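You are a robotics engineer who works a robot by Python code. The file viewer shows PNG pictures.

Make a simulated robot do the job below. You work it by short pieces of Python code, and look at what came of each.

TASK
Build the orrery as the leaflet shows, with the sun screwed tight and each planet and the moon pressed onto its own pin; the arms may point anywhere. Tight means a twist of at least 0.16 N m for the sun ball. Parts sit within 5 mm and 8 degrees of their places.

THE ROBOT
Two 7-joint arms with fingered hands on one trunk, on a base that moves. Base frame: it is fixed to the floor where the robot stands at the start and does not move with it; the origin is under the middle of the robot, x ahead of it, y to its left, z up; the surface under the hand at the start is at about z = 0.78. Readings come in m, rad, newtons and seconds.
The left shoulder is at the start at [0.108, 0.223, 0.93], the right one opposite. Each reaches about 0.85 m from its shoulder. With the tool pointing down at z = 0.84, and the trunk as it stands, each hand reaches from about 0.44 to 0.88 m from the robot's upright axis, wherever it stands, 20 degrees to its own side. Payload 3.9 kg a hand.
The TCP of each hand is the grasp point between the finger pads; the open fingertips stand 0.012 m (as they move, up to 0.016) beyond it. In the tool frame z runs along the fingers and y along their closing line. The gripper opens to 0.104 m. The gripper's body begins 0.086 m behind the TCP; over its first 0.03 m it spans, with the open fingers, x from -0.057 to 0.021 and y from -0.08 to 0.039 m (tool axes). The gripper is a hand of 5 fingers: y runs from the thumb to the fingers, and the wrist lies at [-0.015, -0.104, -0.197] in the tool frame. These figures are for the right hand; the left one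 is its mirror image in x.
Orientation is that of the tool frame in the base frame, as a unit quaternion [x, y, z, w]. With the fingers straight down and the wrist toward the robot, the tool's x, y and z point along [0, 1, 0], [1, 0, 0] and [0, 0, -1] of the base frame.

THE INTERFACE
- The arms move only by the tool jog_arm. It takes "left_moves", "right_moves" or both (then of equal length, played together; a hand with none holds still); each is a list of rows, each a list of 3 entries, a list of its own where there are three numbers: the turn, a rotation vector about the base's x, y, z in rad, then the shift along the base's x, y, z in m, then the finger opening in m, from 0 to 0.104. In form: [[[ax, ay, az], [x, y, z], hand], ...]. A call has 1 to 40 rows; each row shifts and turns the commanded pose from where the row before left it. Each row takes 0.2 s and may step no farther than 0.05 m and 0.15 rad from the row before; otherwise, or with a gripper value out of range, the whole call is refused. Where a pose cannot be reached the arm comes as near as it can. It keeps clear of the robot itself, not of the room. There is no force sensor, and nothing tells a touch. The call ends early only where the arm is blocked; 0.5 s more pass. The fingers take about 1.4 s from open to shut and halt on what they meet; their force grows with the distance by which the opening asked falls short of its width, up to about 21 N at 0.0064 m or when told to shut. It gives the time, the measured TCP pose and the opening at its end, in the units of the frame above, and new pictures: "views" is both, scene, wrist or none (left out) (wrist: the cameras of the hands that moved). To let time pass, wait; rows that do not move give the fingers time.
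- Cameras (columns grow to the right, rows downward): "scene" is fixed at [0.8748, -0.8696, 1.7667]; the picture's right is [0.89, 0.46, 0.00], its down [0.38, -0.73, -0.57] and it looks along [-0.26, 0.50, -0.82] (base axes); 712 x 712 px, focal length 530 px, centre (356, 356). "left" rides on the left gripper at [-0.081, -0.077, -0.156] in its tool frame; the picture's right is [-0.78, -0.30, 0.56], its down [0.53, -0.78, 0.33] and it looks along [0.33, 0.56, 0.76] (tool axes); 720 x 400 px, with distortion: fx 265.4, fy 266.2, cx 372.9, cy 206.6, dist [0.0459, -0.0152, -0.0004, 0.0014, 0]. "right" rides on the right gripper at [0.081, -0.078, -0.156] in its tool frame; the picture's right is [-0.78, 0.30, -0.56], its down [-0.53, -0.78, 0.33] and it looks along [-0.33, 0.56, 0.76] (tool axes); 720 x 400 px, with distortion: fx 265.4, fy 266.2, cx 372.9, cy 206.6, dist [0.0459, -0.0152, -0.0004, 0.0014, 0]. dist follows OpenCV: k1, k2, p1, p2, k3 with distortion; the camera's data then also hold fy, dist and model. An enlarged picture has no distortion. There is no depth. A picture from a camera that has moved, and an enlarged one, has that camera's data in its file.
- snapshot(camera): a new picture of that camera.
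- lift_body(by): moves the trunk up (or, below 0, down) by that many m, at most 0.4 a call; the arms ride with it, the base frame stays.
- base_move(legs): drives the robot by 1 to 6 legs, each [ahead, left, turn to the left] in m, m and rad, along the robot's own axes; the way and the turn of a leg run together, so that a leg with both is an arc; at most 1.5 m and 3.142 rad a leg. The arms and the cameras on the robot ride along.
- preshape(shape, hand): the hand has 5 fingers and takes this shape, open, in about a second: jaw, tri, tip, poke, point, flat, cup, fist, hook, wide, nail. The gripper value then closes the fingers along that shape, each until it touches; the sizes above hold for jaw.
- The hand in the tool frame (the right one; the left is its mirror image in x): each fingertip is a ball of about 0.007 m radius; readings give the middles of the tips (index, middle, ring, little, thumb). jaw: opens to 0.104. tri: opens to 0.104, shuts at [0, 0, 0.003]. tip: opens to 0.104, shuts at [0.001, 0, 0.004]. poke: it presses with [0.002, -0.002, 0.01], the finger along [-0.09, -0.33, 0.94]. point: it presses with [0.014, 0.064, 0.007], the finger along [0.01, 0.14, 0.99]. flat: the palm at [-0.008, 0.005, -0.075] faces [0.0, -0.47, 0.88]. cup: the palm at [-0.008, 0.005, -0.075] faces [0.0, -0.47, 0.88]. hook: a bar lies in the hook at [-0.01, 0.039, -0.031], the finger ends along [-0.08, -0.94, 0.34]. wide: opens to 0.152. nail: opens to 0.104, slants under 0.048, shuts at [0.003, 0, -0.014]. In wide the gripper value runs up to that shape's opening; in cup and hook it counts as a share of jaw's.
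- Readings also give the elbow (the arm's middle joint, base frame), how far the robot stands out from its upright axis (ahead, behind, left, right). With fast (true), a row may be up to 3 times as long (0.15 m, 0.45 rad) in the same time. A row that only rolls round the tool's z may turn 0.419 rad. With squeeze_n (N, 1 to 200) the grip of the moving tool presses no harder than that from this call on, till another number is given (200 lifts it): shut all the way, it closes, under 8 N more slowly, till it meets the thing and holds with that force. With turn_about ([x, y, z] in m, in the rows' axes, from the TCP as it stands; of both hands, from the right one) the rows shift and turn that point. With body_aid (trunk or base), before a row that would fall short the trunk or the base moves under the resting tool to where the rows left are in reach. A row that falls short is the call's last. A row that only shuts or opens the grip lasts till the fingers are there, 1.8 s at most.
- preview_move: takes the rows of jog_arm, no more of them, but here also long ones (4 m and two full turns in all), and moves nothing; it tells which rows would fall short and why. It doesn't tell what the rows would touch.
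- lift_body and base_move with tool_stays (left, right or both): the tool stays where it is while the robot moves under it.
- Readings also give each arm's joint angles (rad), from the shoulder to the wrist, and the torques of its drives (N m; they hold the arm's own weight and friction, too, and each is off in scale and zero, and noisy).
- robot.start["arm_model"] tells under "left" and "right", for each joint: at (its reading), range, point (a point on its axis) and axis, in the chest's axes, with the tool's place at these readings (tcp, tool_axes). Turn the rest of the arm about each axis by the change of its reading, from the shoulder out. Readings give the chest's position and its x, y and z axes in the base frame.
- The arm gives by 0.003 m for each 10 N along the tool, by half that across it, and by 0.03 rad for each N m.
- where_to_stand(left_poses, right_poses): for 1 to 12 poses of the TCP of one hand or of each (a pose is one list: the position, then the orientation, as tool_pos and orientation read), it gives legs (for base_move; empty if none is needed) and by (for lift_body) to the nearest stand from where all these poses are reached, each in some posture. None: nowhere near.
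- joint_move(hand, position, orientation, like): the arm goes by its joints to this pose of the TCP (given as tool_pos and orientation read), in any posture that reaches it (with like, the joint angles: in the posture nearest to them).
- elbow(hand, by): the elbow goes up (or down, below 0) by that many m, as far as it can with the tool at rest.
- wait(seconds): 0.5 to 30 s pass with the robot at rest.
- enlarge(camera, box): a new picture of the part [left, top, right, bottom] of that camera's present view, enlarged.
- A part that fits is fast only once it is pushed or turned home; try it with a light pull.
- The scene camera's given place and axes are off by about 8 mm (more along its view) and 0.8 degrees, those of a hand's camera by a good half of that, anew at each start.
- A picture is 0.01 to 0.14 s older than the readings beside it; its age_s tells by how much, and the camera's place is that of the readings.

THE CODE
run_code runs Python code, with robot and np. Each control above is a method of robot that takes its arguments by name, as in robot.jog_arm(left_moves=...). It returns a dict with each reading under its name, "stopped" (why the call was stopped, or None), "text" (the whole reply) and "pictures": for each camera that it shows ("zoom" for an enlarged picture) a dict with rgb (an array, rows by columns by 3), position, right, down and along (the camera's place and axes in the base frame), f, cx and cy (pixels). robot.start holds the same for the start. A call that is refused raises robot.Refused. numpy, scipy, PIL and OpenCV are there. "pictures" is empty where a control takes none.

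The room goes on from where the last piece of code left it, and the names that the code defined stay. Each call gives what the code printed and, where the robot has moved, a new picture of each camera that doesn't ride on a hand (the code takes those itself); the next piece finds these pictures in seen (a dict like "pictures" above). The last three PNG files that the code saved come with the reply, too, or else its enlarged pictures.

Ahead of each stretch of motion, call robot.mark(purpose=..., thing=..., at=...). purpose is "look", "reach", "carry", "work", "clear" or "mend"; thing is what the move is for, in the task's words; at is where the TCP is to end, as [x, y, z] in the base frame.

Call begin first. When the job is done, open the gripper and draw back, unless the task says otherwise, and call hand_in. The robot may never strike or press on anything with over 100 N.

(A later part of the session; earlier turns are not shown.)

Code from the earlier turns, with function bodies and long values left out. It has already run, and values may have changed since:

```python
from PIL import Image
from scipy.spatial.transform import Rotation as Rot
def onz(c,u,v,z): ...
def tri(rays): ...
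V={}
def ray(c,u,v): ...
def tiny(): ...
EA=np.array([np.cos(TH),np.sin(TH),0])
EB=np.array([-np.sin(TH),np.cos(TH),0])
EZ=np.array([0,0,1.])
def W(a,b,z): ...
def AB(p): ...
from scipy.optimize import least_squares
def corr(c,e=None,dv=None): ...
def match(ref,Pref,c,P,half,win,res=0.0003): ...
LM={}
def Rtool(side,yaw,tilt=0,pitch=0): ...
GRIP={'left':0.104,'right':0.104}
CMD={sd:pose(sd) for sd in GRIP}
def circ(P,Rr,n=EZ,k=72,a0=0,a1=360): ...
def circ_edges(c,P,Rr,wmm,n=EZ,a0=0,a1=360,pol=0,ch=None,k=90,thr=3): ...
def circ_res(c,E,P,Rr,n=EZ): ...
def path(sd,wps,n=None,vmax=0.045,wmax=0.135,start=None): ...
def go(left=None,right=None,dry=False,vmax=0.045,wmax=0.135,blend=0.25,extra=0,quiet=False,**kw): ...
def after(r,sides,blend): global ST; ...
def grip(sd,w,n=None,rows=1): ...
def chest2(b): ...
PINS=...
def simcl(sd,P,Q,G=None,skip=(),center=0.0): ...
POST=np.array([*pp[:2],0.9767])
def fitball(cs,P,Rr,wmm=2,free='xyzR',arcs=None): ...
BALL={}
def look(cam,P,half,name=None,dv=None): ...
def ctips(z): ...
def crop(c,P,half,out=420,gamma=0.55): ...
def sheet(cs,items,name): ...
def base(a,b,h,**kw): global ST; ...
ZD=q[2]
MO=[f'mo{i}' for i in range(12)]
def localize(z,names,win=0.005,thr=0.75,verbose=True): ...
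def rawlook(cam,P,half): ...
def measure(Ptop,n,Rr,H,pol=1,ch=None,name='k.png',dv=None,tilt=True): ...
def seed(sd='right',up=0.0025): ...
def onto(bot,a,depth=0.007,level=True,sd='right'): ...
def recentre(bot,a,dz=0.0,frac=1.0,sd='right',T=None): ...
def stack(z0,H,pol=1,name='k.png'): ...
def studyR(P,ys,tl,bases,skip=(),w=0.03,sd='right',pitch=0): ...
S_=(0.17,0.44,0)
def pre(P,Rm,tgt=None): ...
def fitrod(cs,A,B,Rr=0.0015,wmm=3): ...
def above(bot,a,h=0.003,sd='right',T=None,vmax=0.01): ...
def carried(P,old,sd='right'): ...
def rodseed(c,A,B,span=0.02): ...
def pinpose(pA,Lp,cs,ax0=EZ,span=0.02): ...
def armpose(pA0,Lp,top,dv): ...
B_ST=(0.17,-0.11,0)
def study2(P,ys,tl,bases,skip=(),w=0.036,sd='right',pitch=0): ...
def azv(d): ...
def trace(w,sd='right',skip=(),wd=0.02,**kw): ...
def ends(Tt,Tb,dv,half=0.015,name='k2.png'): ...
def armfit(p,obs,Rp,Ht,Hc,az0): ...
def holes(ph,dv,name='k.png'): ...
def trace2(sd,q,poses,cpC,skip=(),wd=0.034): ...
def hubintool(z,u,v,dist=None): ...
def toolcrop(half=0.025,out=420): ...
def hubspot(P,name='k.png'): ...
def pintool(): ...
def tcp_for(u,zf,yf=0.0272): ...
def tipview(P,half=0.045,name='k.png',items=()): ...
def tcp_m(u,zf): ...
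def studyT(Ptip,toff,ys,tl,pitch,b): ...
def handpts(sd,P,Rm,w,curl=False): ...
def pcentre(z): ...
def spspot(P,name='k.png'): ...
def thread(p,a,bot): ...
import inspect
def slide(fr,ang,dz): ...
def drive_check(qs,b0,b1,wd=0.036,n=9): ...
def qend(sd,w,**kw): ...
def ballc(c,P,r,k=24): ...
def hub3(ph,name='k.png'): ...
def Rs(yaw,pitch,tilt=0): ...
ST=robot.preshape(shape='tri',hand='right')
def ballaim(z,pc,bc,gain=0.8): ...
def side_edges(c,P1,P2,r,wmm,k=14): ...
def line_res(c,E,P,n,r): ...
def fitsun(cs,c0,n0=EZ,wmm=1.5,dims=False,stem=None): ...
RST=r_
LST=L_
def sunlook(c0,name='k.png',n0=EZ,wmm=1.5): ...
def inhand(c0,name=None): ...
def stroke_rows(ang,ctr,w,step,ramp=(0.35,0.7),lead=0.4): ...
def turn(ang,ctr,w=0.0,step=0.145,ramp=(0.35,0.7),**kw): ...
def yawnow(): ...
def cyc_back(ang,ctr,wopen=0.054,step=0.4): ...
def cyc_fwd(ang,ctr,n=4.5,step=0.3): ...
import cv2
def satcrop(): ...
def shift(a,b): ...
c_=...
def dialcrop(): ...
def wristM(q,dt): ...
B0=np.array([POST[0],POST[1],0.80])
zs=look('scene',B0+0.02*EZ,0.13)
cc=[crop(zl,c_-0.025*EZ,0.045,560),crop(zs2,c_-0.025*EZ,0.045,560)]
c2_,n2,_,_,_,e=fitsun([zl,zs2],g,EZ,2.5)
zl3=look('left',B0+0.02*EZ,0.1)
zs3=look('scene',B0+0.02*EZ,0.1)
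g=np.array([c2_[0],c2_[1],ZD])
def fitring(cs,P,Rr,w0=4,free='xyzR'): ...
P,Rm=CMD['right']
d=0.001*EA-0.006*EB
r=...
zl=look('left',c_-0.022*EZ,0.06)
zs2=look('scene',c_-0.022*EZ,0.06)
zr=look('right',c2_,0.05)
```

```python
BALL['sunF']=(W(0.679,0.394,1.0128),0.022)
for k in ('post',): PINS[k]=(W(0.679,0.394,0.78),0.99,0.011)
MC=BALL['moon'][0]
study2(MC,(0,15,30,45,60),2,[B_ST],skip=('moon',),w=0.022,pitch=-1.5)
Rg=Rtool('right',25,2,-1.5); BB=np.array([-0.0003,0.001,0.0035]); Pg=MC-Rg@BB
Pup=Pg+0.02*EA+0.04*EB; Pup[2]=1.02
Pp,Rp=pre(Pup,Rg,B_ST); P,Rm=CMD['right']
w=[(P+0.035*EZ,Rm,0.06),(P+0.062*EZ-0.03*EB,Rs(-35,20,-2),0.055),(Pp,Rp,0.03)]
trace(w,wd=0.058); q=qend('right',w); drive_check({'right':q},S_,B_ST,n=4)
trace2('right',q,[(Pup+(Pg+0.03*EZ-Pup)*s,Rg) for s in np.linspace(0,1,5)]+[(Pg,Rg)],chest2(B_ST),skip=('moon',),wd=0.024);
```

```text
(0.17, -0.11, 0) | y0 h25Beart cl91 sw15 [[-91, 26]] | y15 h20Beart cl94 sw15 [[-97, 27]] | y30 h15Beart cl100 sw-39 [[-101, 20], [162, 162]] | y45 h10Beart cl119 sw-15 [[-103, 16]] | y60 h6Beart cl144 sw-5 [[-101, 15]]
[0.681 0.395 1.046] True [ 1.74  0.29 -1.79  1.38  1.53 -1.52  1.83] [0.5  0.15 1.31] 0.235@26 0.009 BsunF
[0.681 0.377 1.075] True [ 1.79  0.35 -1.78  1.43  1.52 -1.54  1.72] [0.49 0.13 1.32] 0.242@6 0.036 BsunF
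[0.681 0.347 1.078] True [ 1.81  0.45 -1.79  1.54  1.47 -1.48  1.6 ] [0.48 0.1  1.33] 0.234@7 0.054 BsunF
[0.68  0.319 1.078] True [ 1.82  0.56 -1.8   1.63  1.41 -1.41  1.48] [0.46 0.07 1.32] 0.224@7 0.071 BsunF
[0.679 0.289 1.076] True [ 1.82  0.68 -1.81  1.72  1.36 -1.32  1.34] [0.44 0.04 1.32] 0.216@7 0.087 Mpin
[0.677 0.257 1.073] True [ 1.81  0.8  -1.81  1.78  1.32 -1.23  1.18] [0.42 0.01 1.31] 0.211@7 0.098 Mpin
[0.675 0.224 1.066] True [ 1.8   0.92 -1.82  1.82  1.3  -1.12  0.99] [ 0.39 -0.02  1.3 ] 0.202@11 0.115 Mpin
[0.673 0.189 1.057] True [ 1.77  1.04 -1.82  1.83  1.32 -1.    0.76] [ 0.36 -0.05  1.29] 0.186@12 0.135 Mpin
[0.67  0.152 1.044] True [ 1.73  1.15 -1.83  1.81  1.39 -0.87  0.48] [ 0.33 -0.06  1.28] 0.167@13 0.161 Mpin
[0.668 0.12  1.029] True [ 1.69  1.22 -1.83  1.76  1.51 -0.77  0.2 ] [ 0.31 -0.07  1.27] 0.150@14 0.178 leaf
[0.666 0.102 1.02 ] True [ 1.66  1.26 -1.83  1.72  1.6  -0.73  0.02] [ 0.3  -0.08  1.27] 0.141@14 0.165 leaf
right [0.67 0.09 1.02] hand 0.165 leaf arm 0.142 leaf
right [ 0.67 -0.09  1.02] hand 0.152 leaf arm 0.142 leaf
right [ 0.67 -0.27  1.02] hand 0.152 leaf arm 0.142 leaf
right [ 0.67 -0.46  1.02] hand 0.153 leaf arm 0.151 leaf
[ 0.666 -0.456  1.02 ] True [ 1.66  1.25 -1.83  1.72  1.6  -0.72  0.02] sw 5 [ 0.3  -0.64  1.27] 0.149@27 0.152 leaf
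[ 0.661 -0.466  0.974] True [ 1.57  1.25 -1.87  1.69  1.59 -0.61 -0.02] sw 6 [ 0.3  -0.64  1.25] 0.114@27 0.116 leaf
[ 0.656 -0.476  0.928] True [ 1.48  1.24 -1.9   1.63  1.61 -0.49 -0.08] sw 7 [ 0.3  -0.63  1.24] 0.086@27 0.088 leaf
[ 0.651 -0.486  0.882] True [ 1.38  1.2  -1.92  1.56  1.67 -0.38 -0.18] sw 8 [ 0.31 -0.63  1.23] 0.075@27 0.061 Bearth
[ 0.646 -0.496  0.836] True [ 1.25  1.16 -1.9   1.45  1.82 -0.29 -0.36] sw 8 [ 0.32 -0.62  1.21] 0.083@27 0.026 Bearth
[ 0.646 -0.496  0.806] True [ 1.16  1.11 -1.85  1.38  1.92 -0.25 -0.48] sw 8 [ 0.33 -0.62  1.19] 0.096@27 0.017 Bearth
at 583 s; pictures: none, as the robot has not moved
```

```python
Rg=Rtool('right',30,2,-1.5); Pg=MC-Rg@BB
Pup=Pg+0.02*EA+0.04*EB; Pup[2]=1.02
Pp,Rp=pre(Pup,Rg,B_ST)
w=[(P+0.035*EZ,Rm,0.062),(P+0.062*EZ-0.03*EB,Rs(-35,20,-2),0.055),(Pp,Rp,0.03)]
robot.mark(purpose='reach',thing='moon',at=Pg.tolist())
go(right=w,blend=0)
C0=W(0.679,0.394,0.93)
zs=look('scene',C0,0.24); zl=look('left',C0,0.2)
cc=[crop(zs,C0,0.22,800),crop(zl,C0,0.2,800)]; sheet(cc,[],'k.png')
print(list(LM)); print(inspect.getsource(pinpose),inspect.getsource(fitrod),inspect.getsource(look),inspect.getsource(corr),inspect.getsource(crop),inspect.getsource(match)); tiny()
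```

```text
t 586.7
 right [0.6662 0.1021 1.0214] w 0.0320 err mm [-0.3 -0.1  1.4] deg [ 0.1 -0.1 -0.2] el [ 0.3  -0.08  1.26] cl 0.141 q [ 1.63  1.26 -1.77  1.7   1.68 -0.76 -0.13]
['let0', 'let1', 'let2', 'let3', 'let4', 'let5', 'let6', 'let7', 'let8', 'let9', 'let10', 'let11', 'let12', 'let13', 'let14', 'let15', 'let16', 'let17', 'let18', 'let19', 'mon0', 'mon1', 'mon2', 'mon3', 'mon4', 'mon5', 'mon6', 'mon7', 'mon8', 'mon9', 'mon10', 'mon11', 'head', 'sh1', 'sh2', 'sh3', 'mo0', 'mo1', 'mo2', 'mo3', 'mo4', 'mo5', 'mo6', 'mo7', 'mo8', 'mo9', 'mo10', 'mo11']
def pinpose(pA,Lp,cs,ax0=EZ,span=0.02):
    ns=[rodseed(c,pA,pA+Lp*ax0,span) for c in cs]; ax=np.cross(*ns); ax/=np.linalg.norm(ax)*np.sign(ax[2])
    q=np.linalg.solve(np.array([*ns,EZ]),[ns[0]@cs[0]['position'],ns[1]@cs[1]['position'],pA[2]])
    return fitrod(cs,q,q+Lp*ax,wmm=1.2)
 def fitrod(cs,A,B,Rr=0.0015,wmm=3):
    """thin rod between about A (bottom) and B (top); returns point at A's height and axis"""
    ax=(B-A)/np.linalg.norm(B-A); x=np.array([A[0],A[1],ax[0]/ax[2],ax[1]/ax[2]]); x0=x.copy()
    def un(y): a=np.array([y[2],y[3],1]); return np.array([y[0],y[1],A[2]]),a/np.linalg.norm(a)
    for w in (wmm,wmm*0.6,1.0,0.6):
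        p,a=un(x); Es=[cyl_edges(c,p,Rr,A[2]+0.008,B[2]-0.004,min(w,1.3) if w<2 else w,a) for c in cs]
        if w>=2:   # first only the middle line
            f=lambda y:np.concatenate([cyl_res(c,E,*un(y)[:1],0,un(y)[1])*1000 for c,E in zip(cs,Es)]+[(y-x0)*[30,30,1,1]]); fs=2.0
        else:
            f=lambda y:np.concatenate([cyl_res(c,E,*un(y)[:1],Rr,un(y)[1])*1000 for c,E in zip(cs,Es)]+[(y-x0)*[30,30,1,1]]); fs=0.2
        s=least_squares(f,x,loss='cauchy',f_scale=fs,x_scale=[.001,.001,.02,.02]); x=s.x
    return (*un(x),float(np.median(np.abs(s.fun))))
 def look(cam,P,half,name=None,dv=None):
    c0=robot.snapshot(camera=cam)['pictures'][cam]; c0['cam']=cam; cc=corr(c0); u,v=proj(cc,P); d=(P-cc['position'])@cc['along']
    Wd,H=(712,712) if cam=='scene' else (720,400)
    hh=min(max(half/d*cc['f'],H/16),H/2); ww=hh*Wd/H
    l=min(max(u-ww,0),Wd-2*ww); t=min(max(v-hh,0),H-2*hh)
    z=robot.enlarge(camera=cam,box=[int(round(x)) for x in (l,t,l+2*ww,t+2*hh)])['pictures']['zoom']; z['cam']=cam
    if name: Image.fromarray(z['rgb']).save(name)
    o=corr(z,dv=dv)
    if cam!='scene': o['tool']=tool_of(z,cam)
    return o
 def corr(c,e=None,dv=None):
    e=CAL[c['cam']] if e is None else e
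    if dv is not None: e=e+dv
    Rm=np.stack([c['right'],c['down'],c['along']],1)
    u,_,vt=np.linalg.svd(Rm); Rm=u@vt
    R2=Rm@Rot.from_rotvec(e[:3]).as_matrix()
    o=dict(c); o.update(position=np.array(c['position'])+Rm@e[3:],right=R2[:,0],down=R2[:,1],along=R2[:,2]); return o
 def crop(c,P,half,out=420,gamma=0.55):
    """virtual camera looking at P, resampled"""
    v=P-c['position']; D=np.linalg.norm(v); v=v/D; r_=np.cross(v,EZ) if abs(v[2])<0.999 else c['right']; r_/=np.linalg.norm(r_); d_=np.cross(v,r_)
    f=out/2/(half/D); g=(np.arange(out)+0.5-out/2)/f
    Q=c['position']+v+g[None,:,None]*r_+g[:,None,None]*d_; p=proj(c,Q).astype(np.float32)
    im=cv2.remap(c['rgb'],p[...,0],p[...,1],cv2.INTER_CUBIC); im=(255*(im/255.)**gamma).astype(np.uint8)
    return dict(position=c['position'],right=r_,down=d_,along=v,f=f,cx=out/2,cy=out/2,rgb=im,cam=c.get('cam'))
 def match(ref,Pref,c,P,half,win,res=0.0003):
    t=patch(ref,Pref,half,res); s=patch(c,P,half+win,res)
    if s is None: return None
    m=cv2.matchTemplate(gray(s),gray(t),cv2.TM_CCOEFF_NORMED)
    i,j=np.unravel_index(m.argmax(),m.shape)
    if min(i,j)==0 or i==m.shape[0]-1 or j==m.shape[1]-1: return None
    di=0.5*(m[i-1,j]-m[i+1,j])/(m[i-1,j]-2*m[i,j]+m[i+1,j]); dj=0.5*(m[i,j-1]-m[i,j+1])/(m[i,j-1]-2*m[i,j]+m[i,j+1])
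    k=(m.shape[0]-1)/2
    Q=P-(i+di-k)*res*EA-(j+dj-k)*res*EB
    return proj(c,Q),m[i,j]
at 587 s; pictures: scene, k.png, t.png
```

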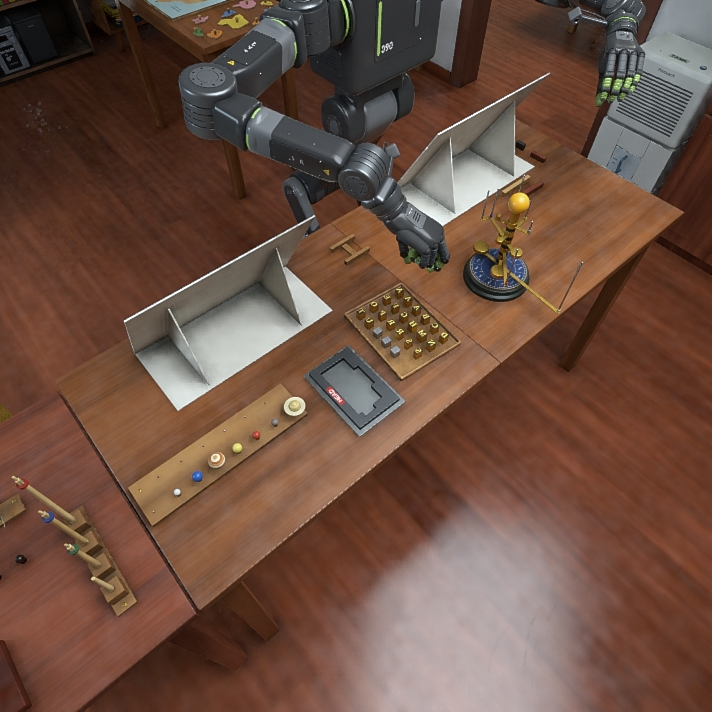

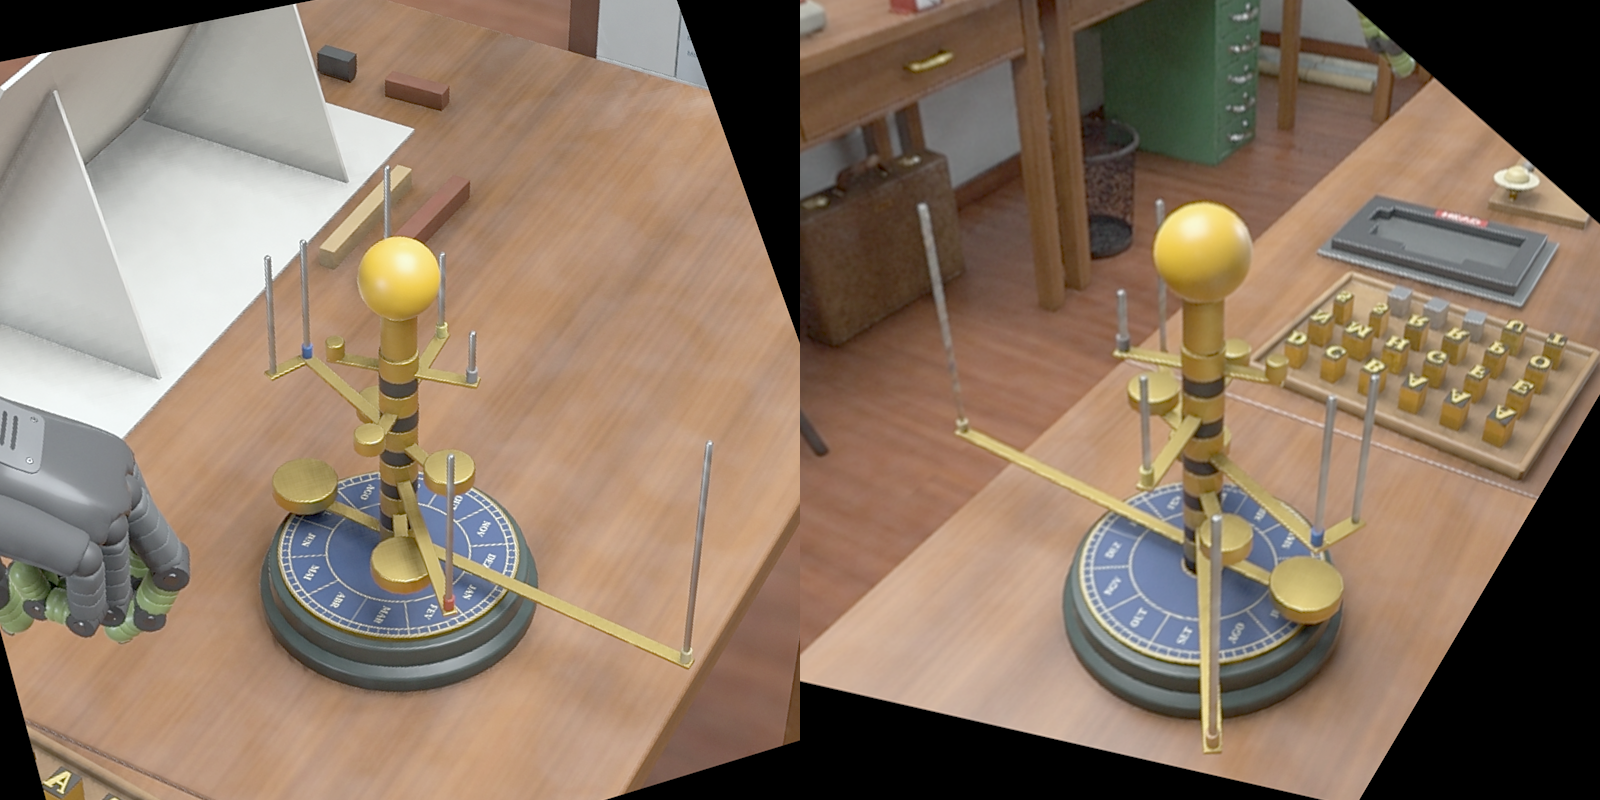

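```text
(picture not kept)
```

```python
zs=look('scene',W(0.679,0.394,ZD),0.085); Pold=np.array([POST[0],POST[1],0])
G0=W(0.679,0.394,0); Rz=Rot.from_rotvec(EZ*np.radians(-5)).as_matrix(); A_=[];B_=[]
for n_ in MO:
    l=LM[n_]; ref=corr(V[l.get('ref','S0')]); g=G0+Rz@(l['P']-Pold)
    m=match(ref,onz(ref,*l['uv'],l['P'][2]),zs,g,l['half'],0.006)
    if m is not None and m[1]>0.7: A_.append(l['P']); B_.append(onz(zs,*m[0],l['P'][2])); print(n_,round(m[1],2),(AB(B_[-1]-g)*1000).round(1))
A_=np.array(A_);B_=np.array(B_)
f=lambda x:((A_-Pold)@Rot.from_rotvec(EZ*x[2]).as_matrix().T+Pold+[x[0],x[1],0]-B_)[:,:2].ravel()*1000
s=least_squares(f,[0,0,0],loss='soft_l1',f_scale=0.2); print(AB(np.array([*s.x[:2],0]))*1000,np.degrees(s.x[2]),np.abs(s.fun).round(2))
```

```text
mo1 0.92 [-1.   0.4 -0. ]
mo2 0.76 [-0.8  0.5 -0. ]
mo4 0.89 [-1.   0.6 -0. ]
mo6 0.9 [-1.2  0.6 -0. ]
mo7 0.93 [-1.2  0.6 -0. ]
mo8 0.92 [-1.2  0.6 -0. ]
mo9 0.88 [-1.1  0.5 -0. ]
mo10 0.86 [-1.1  0.5 -0. ]
mo11 0.76 [-1.3  0.5 -0. ]
[ 0.5842 -6.637   0.    ] -5.136577121939778 [0.02 0.03 0.16 0.1  0.03 0.01 0.11 0.01 0.01 0.   0.02 0.05 0.06 0.03 0.04 0.02 0.12 0.12]
at 587 s; pictures: 2072_zoom.png
```

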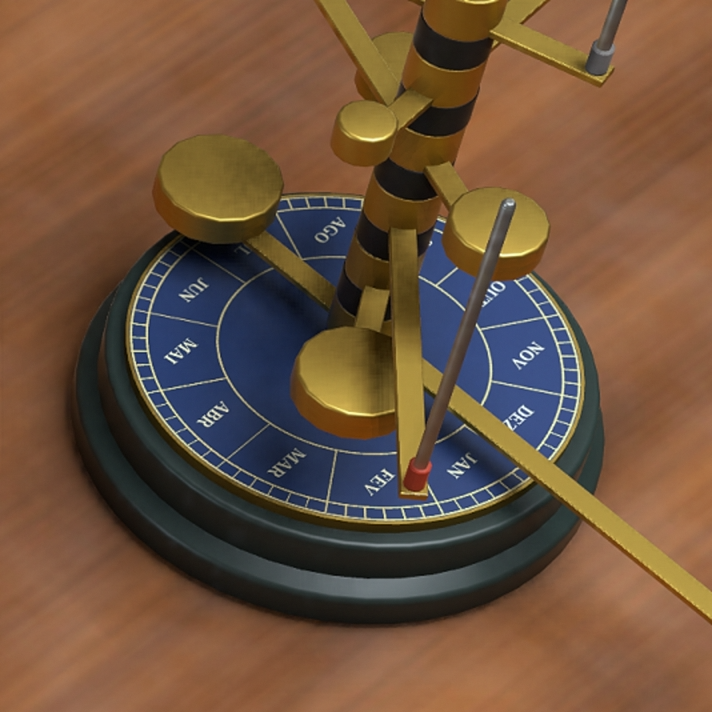

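```python
Rz=Rot.from_rotvec(EZ*s.x[2]).as_matrix(); dS=np.array([*s.x[:2],0])
for n_ in MO: LM[n_]['P']=Rz@(LM[n_]['P']-Pold)+Pold+dS
POST=POST+dS; P0=np.array([POST[0],POST[1],0.78]); print(AB(POST))
def dvleft(verbose=False): return localize(rawlook('left',np.array([*POST[:2],ZD]),0.065),MO,0.008,0.7,verbose=verbose)
dvl=dvleft(True)
zl=look('left',C0,0.2,dv=dvl); zs=look('scene',C0,0.24)
# same virtual views as before for the hand-picked pixels
cl=crop(look('left',C0,0.2),C0,0.2,800); cs=crop(zs,C0,0.22,800)
pk={'moon':((267,257),(574,374)),'earth':((303,241),(532,397)),'jupiter':((387,167),(416,516)),'venus':((442,254),(344,379)),'mercury':((473,332),(321,290)),'mars':((450,456),(360,200)),'saturn':((709,441),(122,204))}
TOP={}
for k,(a_,b_) in pk.items():
    TOP[k],e=tri([ray(cs,*a_),ray(cl,*b_)]); d=AB(TOP[k]-POST); print(k,AB(TOP[k]),'r %.4f az %.1f'%(np.hypot(*d[:2]),np.degrees(np.arctan2(d[1],d[0]))),round(e[0]*1000,2))
cc=[]
for k in TOP: cc+=[crop(look('scene',TOP[k],0.03),TOP[k],0.006,200)]
for k in TOP: cc+=[crop(look('left',TOP[k],0.02,dv=dvl),TOP[k],0.006,200)]
im=np.vstack([np.hstack([c['rgb'] for c in cc[:7]]),np.hstack([c['rgb'] for c in cc[7:]])]); im=im.copy()
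for i in range(7):
    for j in range(2): cv2.circle(im,(i*200+100,j*200+100),2,(255,0,255),-1)
Image.fromarray(im).save('k.png'); tiny()
```

```text
[0.6779 0.3946 0.9767]
  left: 5 marks res 0.01 mm dv [-0.2 -0.6  0.2 -0.6  0.5  0. ]
moon [0.5882 0.4091 0.9863] r 0.0909 az 170.8 0.36
earth [0.5979 0.4318 0.9858] r 0.0882 az 155.1 0.61
jupiter [0.6066 0.516  0.9867] r 0.1408 az 120.4 0.51
venus [0.6718 0.457  0.9854] r 0.0628 az 95.6 0.74
mercury [0.718  0.4018 0.9863] r 0.0408 az 10.3 0.79
mars [0.7514 0.3083 0.9859] r 0.1133 az -49.6 0.65
saturn [0.8624 0.3771 0.9871] r 0.1853 az -5.4 0.62
at 587 s; pictures: k.png, t.png
```

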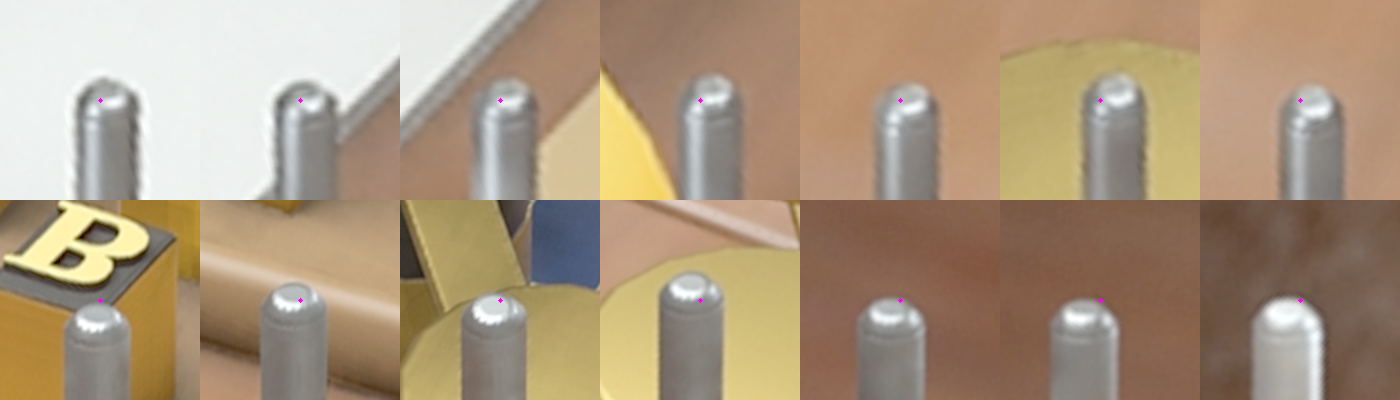

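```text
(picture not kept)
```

```python
ps_=[(106,90),(105,93),(105,91),(111,87),(106,96),(114,86),(111,96)]; pl_=[(97,114),(93,93),(94,106),(91,83),(90,108),(83,107),(86,107)]
for i,k in enumerate(TOP):
    TOP[k],e=tri([ray(cc[i],*ps_[i]),ray(cc[7+i],*pl_[i])]); d=AB(TOP[k]-POST); print(k,AB(TOP[k]),'r %.4f az %.1f'%(np.hypot(*d[:2]),np.degrees(np.arctan2(d[1],d[0]))),round(e[0]*1000,2))
for k in ('Spin','Jpin','Mpin','Epin','Opin','Vpin','Ypin'): PINS.pop(k,None)
for k in TOP: PINS['p'+k]=(np.array([*TOP[k][:2],0.78]),TOP[k][2],0.002)
PINS['post']=(P0,0.99,0.011); PINS['stand']=(P0,0.814,0.082); BALL['sunF']=(np.array([*POST[:2],1.0128]),0.022)
for k,r_,az,top,rr in (('Scw',0.068,175,0.838,0.02),('Jcw',0.056,300,0.863,0.018),('Mcw',0.049,130,0.889,0.0135),('Ecw',0.04,-25,0.913,0.0135),('Vcw',0.04,276,0.938,0.009),('Ycw',0.033,190,0.963,0.006)): PINS[k]=(P0+r_*azv(az),top,rr)
base(*B_ST)
Pa=Pg+0.024*EZ
w=[(Pa+0.04*EZ+0.004*EB,Rg,0.026),(Pa,Rg,0.024)]
P_,Q_=path('right',w)[1:]; print(simcl('right',P_,Q_,[0.026]*len(P_),('moon',)))
```

```text
moon [0.5879 0.4103 0.9862] r 0.0914 az 170.1 0.05
earth [0.5983 0.4319 0.9863] r 0.0880 az 154.9 0.03
jupiter [0.6066 0.5167 0.9869] r 0.1415 az 120.3 0.0
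venus [0.6725 0.4572 0.9864] r 0.0628 az 95.0 0.08
mercury [0.7182 0.4026 0.9861] r 0.0410 az 11.3 0.04
mars [0.7517 0.3098 0.9859] r 0.1124 az -49.0 0.01
saturn [0.8628 0.3779 0.9868] r 0.1856 az -5.1 0.07
t 590.3 None base [ 0.1676 -0.1076] h -0.5 [('left', [0.664, 0.089, 1.145]), ('right', [0.662, -0.455, 1.022])]
ok True armcl 0.136 hand 0.021 Bearth@4 margin 0.74 end q [ 1.17  1.14 -1.78  1.38  2.03 -0.38 -0.68] sw 6
at 590 s; pictures: scene
```

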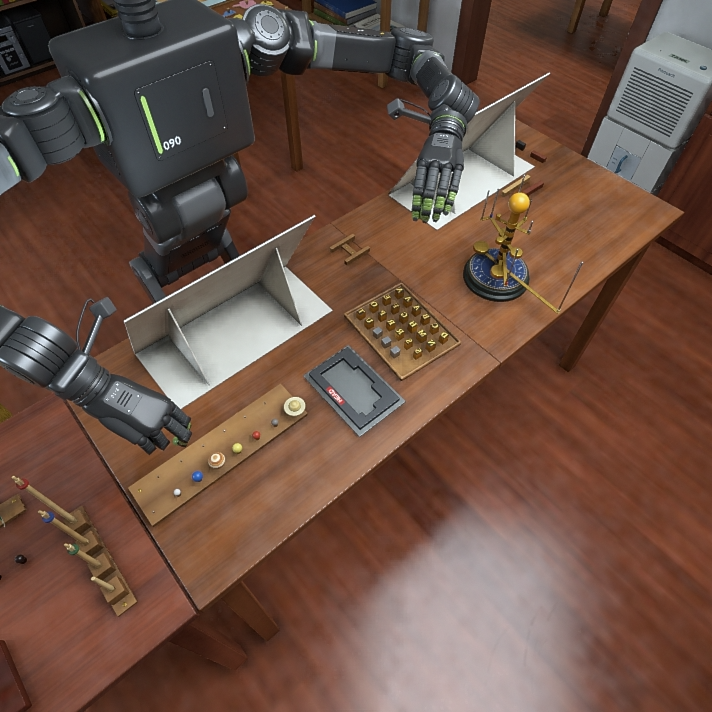

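```python
names=['moon','earth','venus','mercury','saturn','jupiter','mars']
sc_=[crop(look('scene',BALL[k][0],0.03),BALL[k][0]-0.004*EZ,0.026 if k in('saturn','jupiter') else 0.018,250) for k in names]
sheet(sc_,[BALL[k][0] for k in names],'k0.png')
go(right=w,blend=0)
def ballspot(name,c0,Rb,bb,out='k.png',wmm=2.5):
    zr=look('right',c0,0.03); pr,_,e=fitball([zr],c0,Rb,wmm=wmm,free='xy',arcs=[(0,360)])
    d=pr-(zr['tool'][0]+zr['tool'][1]@bb); t_=ctips(zr)
    print(name,AB(pr),'res %.2f'%e,'off tool mm',(zr['tool'][1].T@d*1000).round(1),'tips-centre',(np.linalg.norm(t_-pr,axis=1)*1000)[[0,1,4]].round(1),'tips z',t_[[0,1,4],2].round(4))
    sheet([crop(zr,pr,max(0.028,2*Rb),520)],[ballc(zr,pr,Rb,24),*t_[[0,1,4]]],out); return pr,d,zr
pr,d,zr=ballspot('moon',MC,BALL['moon'][1],BB); print(np.array(ST['right_fingertips'])); tiny()
```

```text
t 592.4
 right [ 0.6439 -0.4997  0.8281] w 0.0241 err mm [-2.2 -3.5 -2. ] deg [-0.2  0.1  0. ] el [ 0.32 -0.62  1.19] cl 0.089 q [ 1.18  1.15 -1.78  1.4   2.01 -0.38 -0.65]
moon [ 0.6466 -0.4956  0.8026] res 0.03 off tool mm [ 0.8  1.4 21. ] tips-centre [28.1 28.3 30.6] tips z [0.8241 0.8231 0.8229]
[[ 0.0092  0.0192  0.0037]
 [-0.0089  0.0195  0.0041]
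 [-0.0253 -0.0066 -0.0549]
 [-0.0352 -0.0074 -0.0612]
 [-0.0009 -0.0199  0.0036]]
at 592 s; pictures: scene, k0.png, k.png, t.png
```

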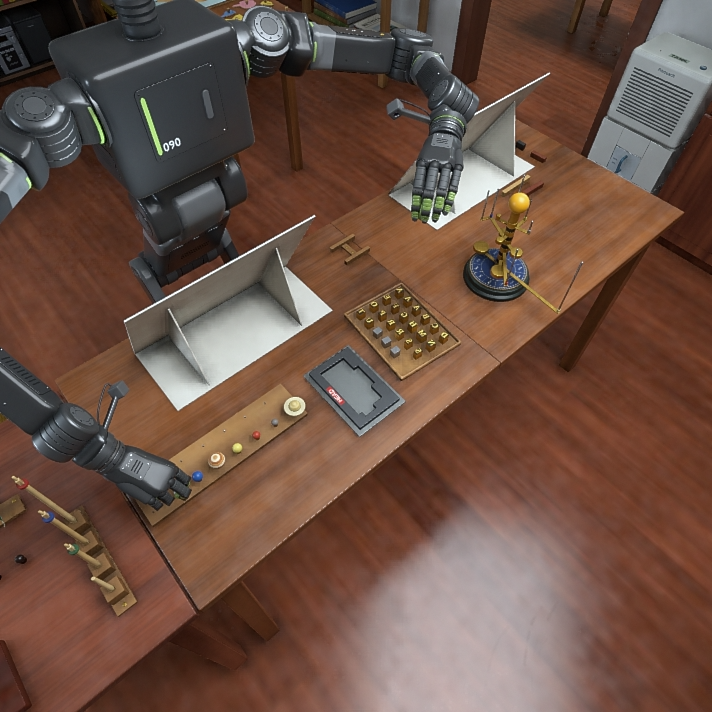

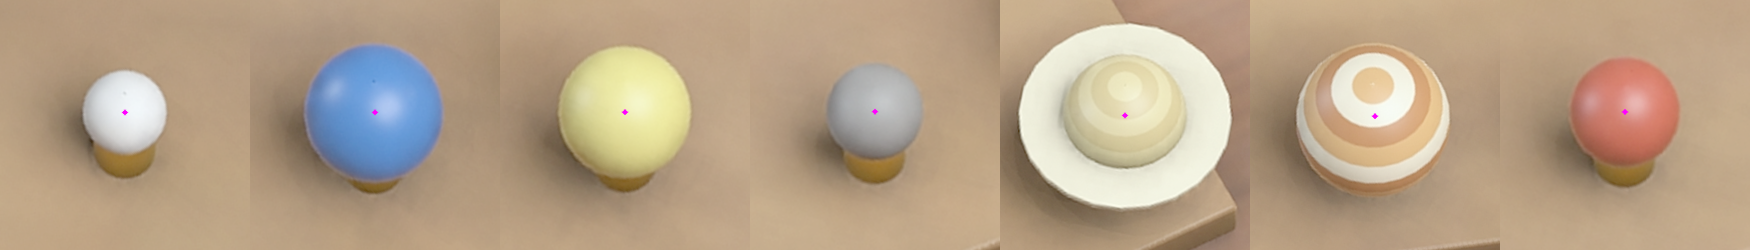

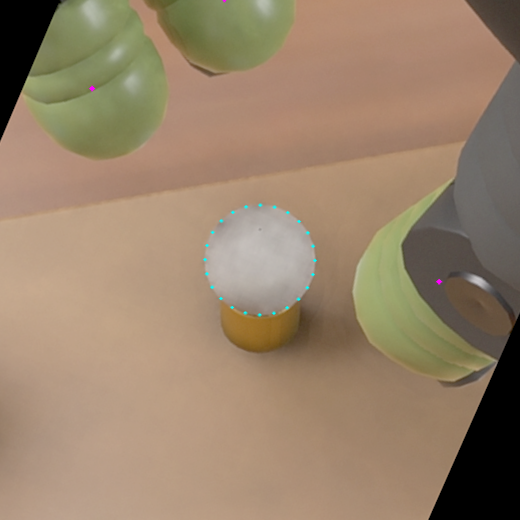

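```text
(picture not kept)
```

```python
BB=np.array([-0.0002,0.0021,0.0036]); d=pr-(zr['tool'][0]+zr['tool'][1]@BB)
dz_err=zr['tool'][0][2]-CMD['right'][0][2]
Pn=CMD['right'][0]+d*[0.8,0.8,1]+0.4*dz_err*EZ
go(right=[(Pn+0.007*EZ,Rg,0.022),(Pn,Rg,0.021)],vmax=0.01,blend=0)
pr,d,zr=ballspot('moon',pr,0.0059,BB); tiny()
```

```text
t 593.5
 right [ 0.6446 -0.4973  0.8063] w 0.0215 err mm [-1.4 -2.5 -1.7] deg [-0.2  0.1  0. ] el [ 0.32 -0.61  1.18] cl 0.096 q [ 1.09  1.1  -1.74  1.32  2.07 -0.34 -0.74]
moon [ 0.6452 -0.4951  0.8026] res 0.03 off tool mm [-0.4 -1.5 -0.9] tips-centre [19.9 18.9 18.4] tips z [0.8021 0.8014 0.8017]
at 593 s; pictures: scene, k.png, t.png
```

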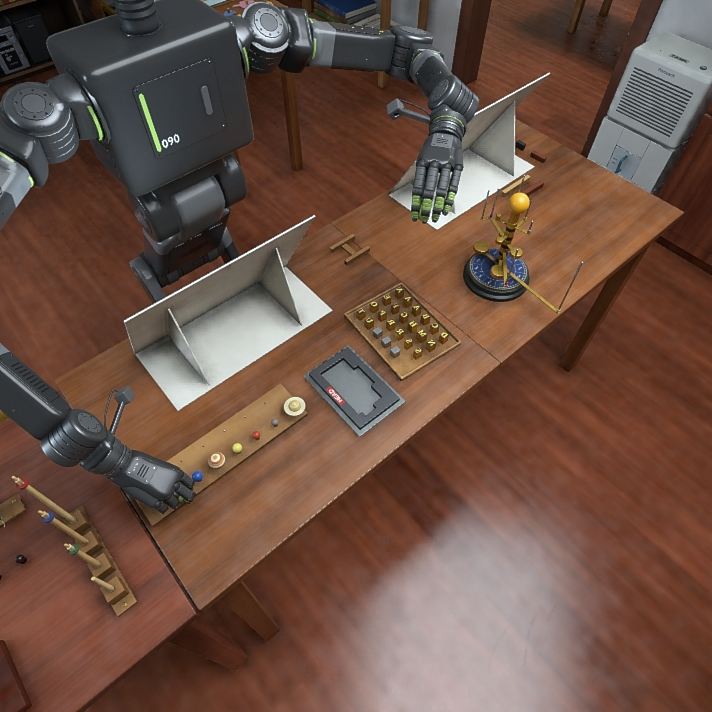

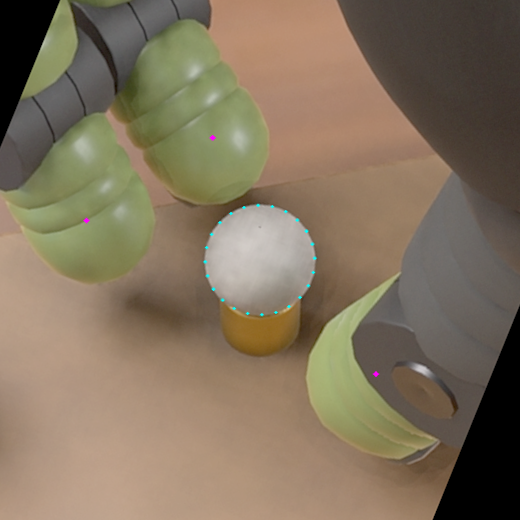

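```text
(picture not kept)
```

```python
def ballspot(name,c0,Rb,bb,out='k.png',wmm=2.5,quiet=False):
    """c0: expected centre in the frame of the readings; returns the point of the camera's ray nearest to it"""
    zr=look('right',c0,0.03); pr,_,e=fitball([zr],c0,Rb,wmm=wmm,free='xy',arcs=[(0,360)])
    v=pr-zr['position']; v/=np.linalg.norm(v); pr=pr+v*((c0-pr)@v)
    d=pr-(zr['tool'][0]+zr['tool'][1]@bb); t_=ctips(zr)
    print(name,AB(pr),'res %.2f'%e,'off tool mm',(zr['tool'][1].T@d*1000).round(1),'tips-centre',(np.linalg.norm(t_-pr,axis=1)*1000)[[0,1,4]].round(1),'tips dz',((t_[[0,1,4],2]-pr[2])*1000).round(1))
    sheet([crop(zr,pr,max(0.028,2*Rb),520)],[ballc(zr,pr,Rb,24),*t_[[0,1,4]]],out); return pr,d,zr
pr,d,zr=ballspot('moon',MC,0.0059,BB)
go(right=[(CMD['right'][0]+0.8*d,Rg,0.016)],blend=0)
grip('right',0.0,5)
pr,d,zr=ballspot('moon',MC,0.0059,BB); print(np.array(ST['right_fingertips'])); tiny()
```

```text
moon [ 0.6459 -0.4952  0.8016] res 0.04 off tool mm [-0.9 -1.   0. ] tips-centre [19.7 18.2 19. ] tips dz [ 0.5 -0.2  0.1]
t 594.2
 right [ 0.646  -0.4974  0.8078] w 0.0183 err mm [ 0.3 -1.5 -0.1] deg [-0.2  0.1  0. ] el [ 0.32 -0.62  1.18] cl 0.097 q [ 1.09  1.1  -1.73  1.32  2.07 -0.35 -0.75]
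t 596.1
 right [ 0.6459 -0.498   0.8078] w 0.0004 err mm [ 0.2 -2.1 -0.1] deg [0.1 0.  0.1] el [ 0.32 -0.62  1.18] cl 0.097 q [ 1.08  1.1  -1.73  1.32  2.08 -0.35 -0.75]
moon [ 0.6464 -0.4962  0.8021] res 0.03 off tool mm [ 0.2 -1.5  0.6] tips-centre [10.7 10.5 11.3] tips dz [-0.4 -1.1 -0.2]
[[ 0.0084  0.0072  0.0051]
 [-0.0074  0.0081  0.0052]
 [-0.0248 -0.0062 -0.0604]
 [-0.0359 -0.0068 -0.0667]
 [-0.0001 -0.0107  0.0041]]
at 596 s; pictures: scene, k.png, t.png
```

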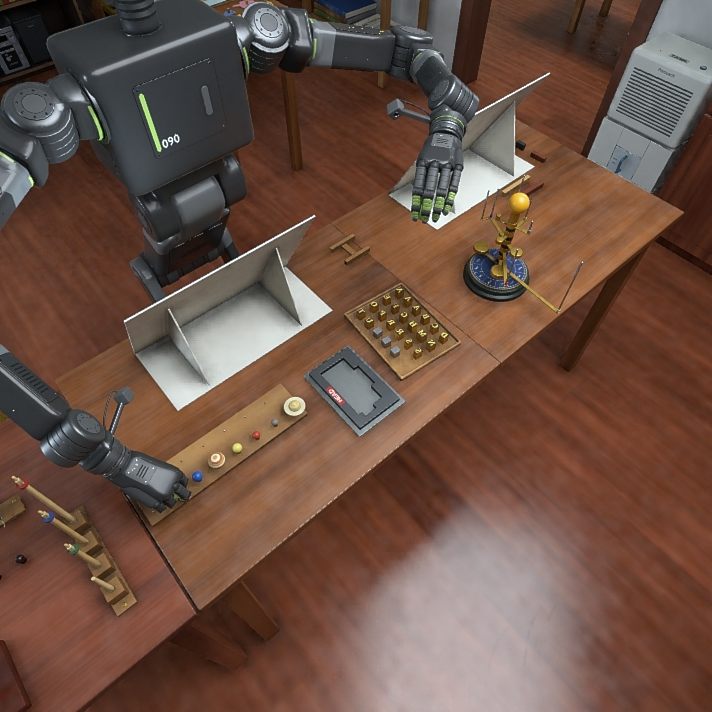

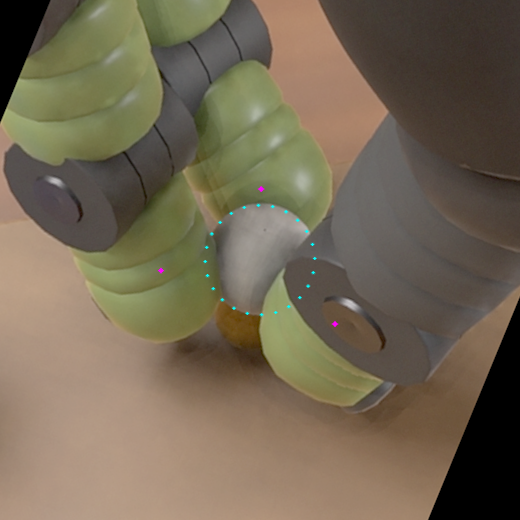

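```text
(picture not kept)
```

```python
robot.mark(purpose='carry',thing='moon',at=(TOP['moon']+0.015*EZ).tolist())
off=zr['tool'][1].T@(pr-zr['tool'][0]); P=CMD['right'][0]; RB={k:BALL[k][1] for k in names}; LB={k:BALL[k][0][2]-0.79 for k in names}; del BALL['moon']
go(right=[(P+0.007*EZ,Rg,0.0),(P+0.022*EZ,Rg,0.0)],vmax=0.007,blend=0)
def held(name,off,out='k.png'):
    z_=look('right',CMD['right'][0],0.03); pe=z_['tool'][0]+z_['tool'][1]@off
    pr,d,zr=ballspot(name,pe,RB[name],off,out,wmm=1.8); return pr,zr['tool'][1].T@(pr-zr['tool'][0]),zr
pr,off,zr=held('moon',off); print(np.array(ST['right_fingertips'])[[0,1,4]]); tiny()
```

```text
t 597.1
 right [ 0.6444 -0.4974  0.8277] w 0.0004 err mm [-1.4 -1.5 -2.2] deg [-0.   0.1  0. ] el [ 0.31 -0.62  1.19] cl 0.088 q [ 1.15  1.14 -1.76  1.38  2.   -0.37 -0.66]
moon [ 0.6445 -0.4962  0.8244] res 0.04 off tool mm [-0.1 -0.2  0. ] tips-centre [10.8 10.6 11.2] tips dz [ 0.9 -1.  -0.2]
[[ 0.0095  0.0055  0.0038]
 [-0.0074  0.0081  0.0052]
 [-0.0001 -0.0107  0.0041]]
at 597 s; pictures: scene, k.png, t.png
```

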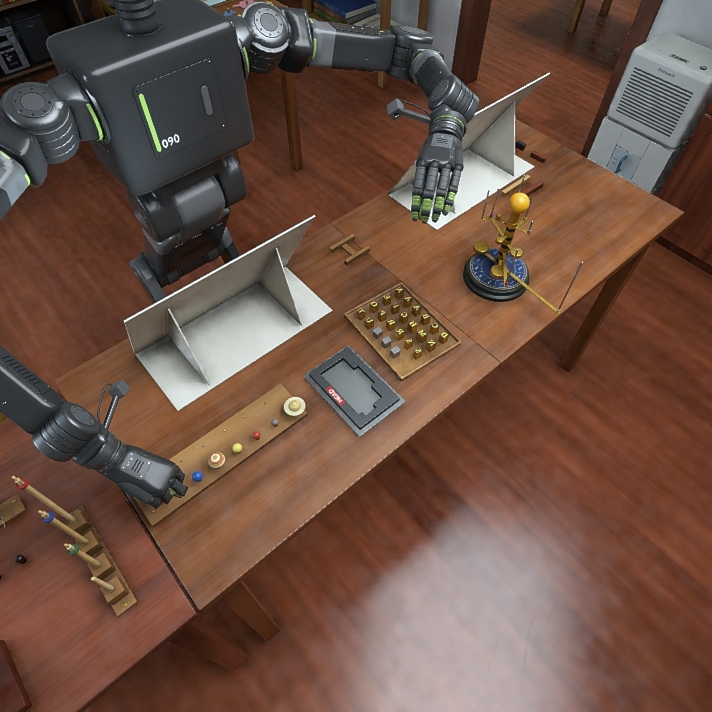

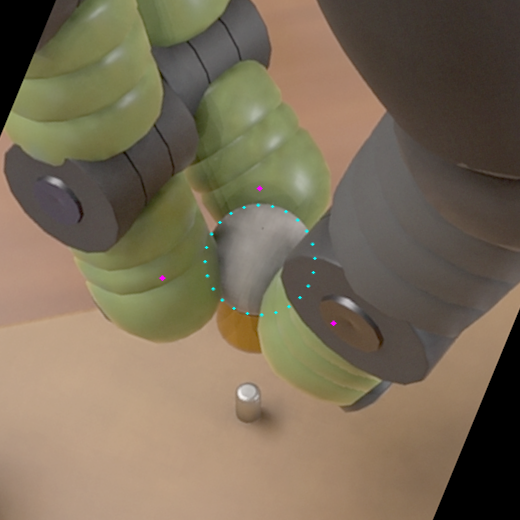

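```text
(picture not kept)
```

```python
LCAM=zl['position']; print(AB(LCAM))
for k in TOP:
    v=AB(LCAM-TOP[k]); u=AB(zs['position']-TOP[k]); print(k,'left az %.0f el %.0f d %.2f'%(np.degrees(np.arctan2(v[1],v[0])),np.degrees(np.arcsin(v[2]/np.linalg.norm(v))),np.linalg.norm(v)),'scene az %.0f el %.0f'%(np.degrees(np.arctan2(u[1],u[0])),np.degrees(np.arcsin(u[2]/np.linalg.norm(u)))))
Rn=Rtool('right',-3,2,-1.5); Pt=TOP['moon']+(LB['moon']+0.024)*EZ-Rn@off
Pp,Rp=pre(Pt,Rn,S_); old=CMD['right']; print(AB(Pp))
w=[(old[0]+0.07*EZ+0.02*EA+0.02*EB,Rtool('right',27,2,-1.5),0.0),(W(0.63,-0.33,1.0),Rtool('right',12,2,-1.5),0.0),(Pp,Rp,0.0)]
trace(w,wd=0.005,vmax=0.04); q=qend('right',w,vmax=0.04)
drive_check({'right':q},B_ST,S_,wd=0.005,n=7)
Pf=Pt-0.031*EZ; trace2('right',q,[(Pt,Rn),(Pf,Rn)],chest2(S_),skip=('pmoon',),wd=0.016);
```

```text
[0.4956 0.732  1.2215]
moon left az 106 el 35 d 0.41 scene az -58 el 37
earth left az 109 el 37 d 0.39 scene az -60 el 36
jupiter left az 117 el 44 d 0.34 scene az -62 el 35
venus left az 123 el 36 d 0.40 scene az -64 el 37
mercury left az 124 el 31 d 0.46 scene az -65 el 39
mars left az 121 el 26 d 0.55 scene az -64 el 42
saturn left az 136 el 25 d 0.56 scene az -72 el 41
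[ 0.5847 -0.1406  1.027 ]
[ 0.654 -0.491  0.853] True [ 1.23  1.14 -1.8   1.41  1.93 -0.39 -0.54] [ 0.32 -0.62  1.21] 0.085@27 0.037 Bearth
[ 0.664 -0.48   0.889] True [ 1.37  1.16 -1.87  1.48  1.8  -0.43 -0.34] [ 0.32 -0.62  1.23] 0.085@27 0.067 Bearth
[ 0.666 -0.466  0.917] True [ 1.48  1.17 -1.93  1.57  1.63 -0.46 -0.09] [ 0.32 -0.62  1.24] 0.088@27 0.090 leaf
[ 0.661 -0.441  0.943] True [ 1.58  1.18 -1.98  1.7   1.39 -0.51  0.25] [ 0.32 -0.62  1.26] 0.092@27 0.095 leaf
[ 0.652 -0.407  0.967] True [ 1.64  1.17 -1.98  1.84  1.18 -0.6   0.57] [ 0.32 -0.62  1.26] 0.101@27 0.105 leaf
[ 0.641 -0.37   0.986] True [ 1.66  1.13 -1.95  1.96  1.02 -0.73  0.83] [ 0.33 -0.62  1.27] 0.110@27 0.113 leaf
[ 0.631 -0.333  0.999] True [ 1.66  1.07 -1.92  2.05  0.92 -0.86  1.05] [ 0.35 -0.61  1.27] 0.111@22 0.115 leaf
[ 0.623 -0.299  1.007] True [ 1.66  0.99 -1.89  2.11  0.86 -0.98  1.22] [ 0.37 -0.59  1.27] 0.109@23 0.110 leaf
[ 0.614 -0.264  1.015] True [ 1.66  0.89 -1.86  2.15  0.83 -1.11  1.38] [ 0.4  -0.57  1.28] 0.106@23 0.105 leaf
[ 0.605 -0.227  1.021] True [ 1.65  0.77 -1.83  2.16  0.82 -1.23  1.53] [ 0.42 -0.54  1.28] 0.102@24 0.100 leaf
[ 0.596 -0.19   1.025] True [ 1.65  0.63 -1.81  2.15  0.83 -1.36  1.67] [ 0.45 -0.51  1.28] 0.098@24 0.095 leaf
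[ 0.589 -0.158  1.027] True [ 1.64  0.51 -1.79  2.13  0.85 -1.44  1.77] [ 0.47 -0.47  1.28] 0.092@25 0.090 leaf
[ 0.585 -0.141  1.027] True [ 1.63  0.45 -1.78  2.11  0.86 -1.49  1.82] [ 0.48 -0.45  1.28] 0.089@25 0.087 leaf
right [ 0.59 -0.14  1.03] hand 0.089 leaf arm 0.090 leaf
right [ 0.59 -0.05  1.03] hand 0.089 leaf arm 0.090 leaf
right [0.59 0.04 1.03] hand 0.090 leaf arm 0.090 leaf
right [0.59 0.13 1.03] hand 0.133 leaf arm 0.120 leaf
right [0.59 0.23 1.03] hand 0.149 BsunF arm 0.160 leaf
right [0.59 0.32 1.03] hand 0.074 BsunF arm 0.114 BsunF
right [0.59 0.41 1.03] hand 0.030 pmoon arm 0.086 BsunF
[0.587 0.41  1.027] True [ 1.64  0.44 -1.77  2.11  0.86 -1.49  1.82] sw 12 [0.48 0.1  1.28] 0.112@24 0.034 pearth
[0.587 0.41  0.996] True [ 1.58  0.43 -1.82  2.09  0.78 -1.46  1.85] sw 15 [0.49 0.1  1.26] 0.092@22 0.008 pearth
at 597 s; pictures: none, as the robot has not moved
```

```python
go(right=w,vmax=0.04,blend=0)
base(*S_)
def dvright(verbose=False): return localize(rawlook('right',np.array([*POST[:2],ZD]),0.075),MO,verbose=verbose)
def views3(P,half=0.03,verbose=False):
    return [look('left',P,half,dv=dvleft(verbose)),look('scene',P,half),look('right',P,half,dv=dvright(verbose))]
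pc=CMD['right'][0]+CMD['right'][1]@off; T=TOP['moon']; M_=(pc+T)/2
cs=views3(M_,0.035,True); cc=[crop(c,M_,0.028,600) for c in cs]
sheet(cc,[pc,circ(pc-LB['moon']*EZ,0.0044,k=12),T],'k.png'); tiny()
```

```text
t 601.3
 right [ 0.584  -0.1438  1.0265] w 0.0004 err mm [-0.7 -3.2 -0.5] deg [0.2 0.2 0. ] el [ 0.48 -0.46  1.27] cl 0.087 q [ 1.6   0.46 -1.73  2.13  0.84 -1.52  1.8 ]
t 605.5 None base [0.1701 0.4348] h 0.2 [('left', [0.664, 0.634, 1.146]), ('right', [0.586, 0.403, 1.026])]
  left: 5 marks res 0.01 mm dv [-1.   0.4  0.8 -0.1  1.1 -0.1]
  right: 5 marks res 0.02 mm dv [-0.8  0.1  0.5 -0.   0.2 -0.2]
at 605 s; pictures: scene, k.png, t.png
```

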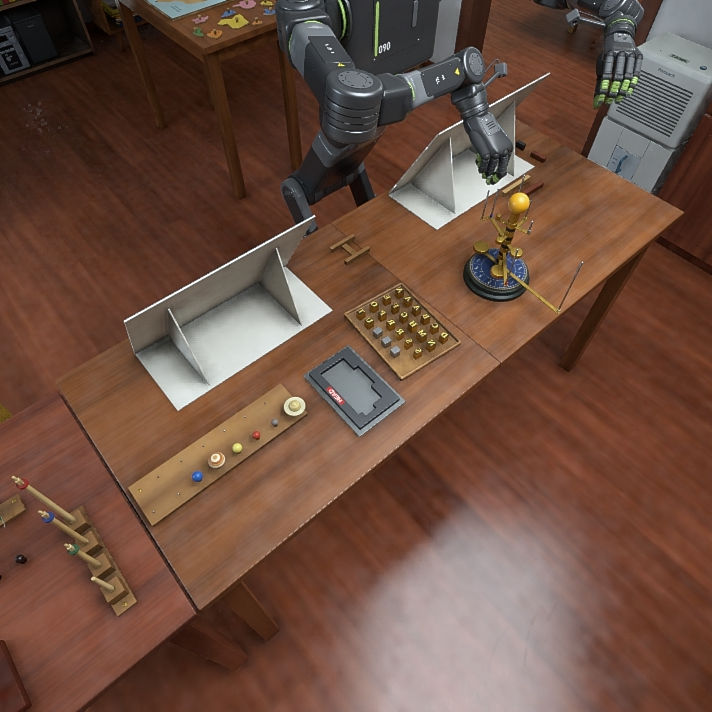

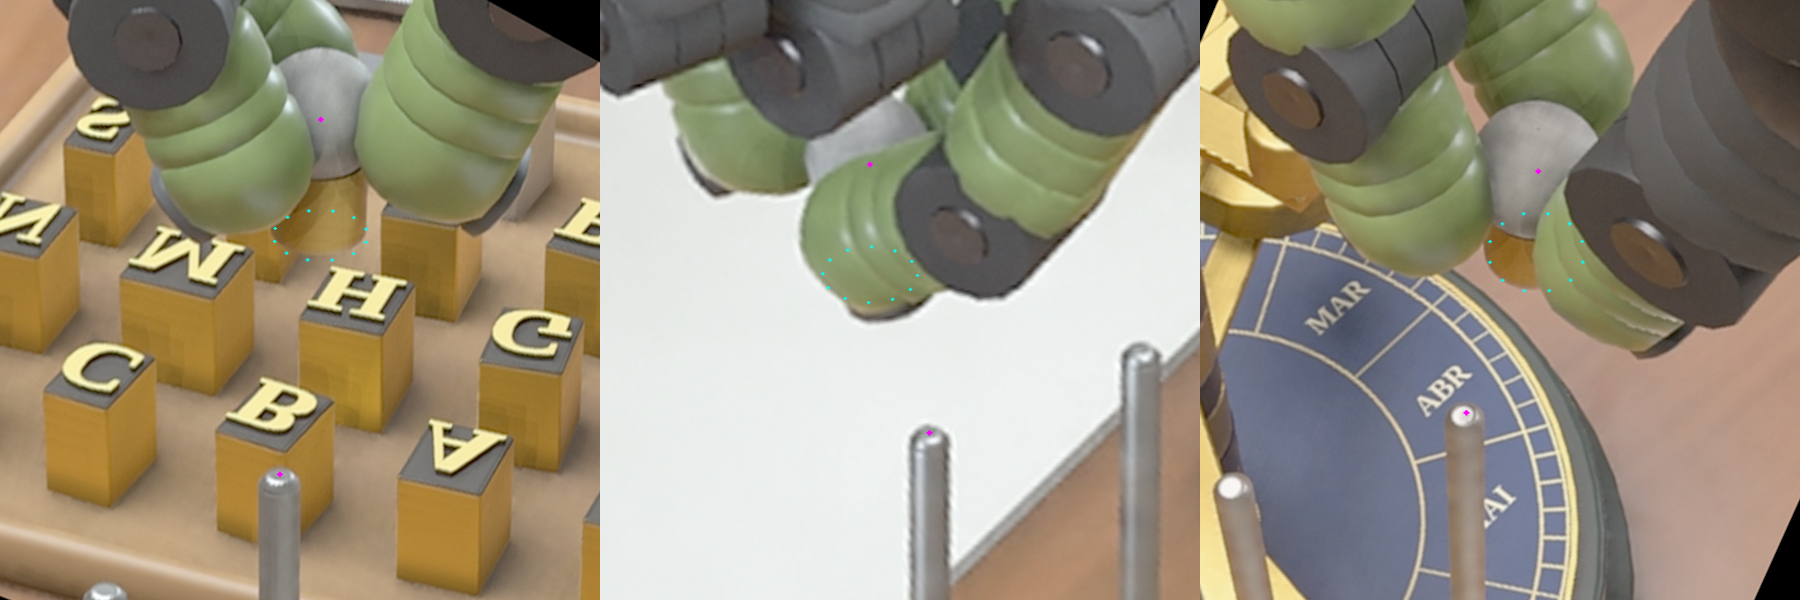

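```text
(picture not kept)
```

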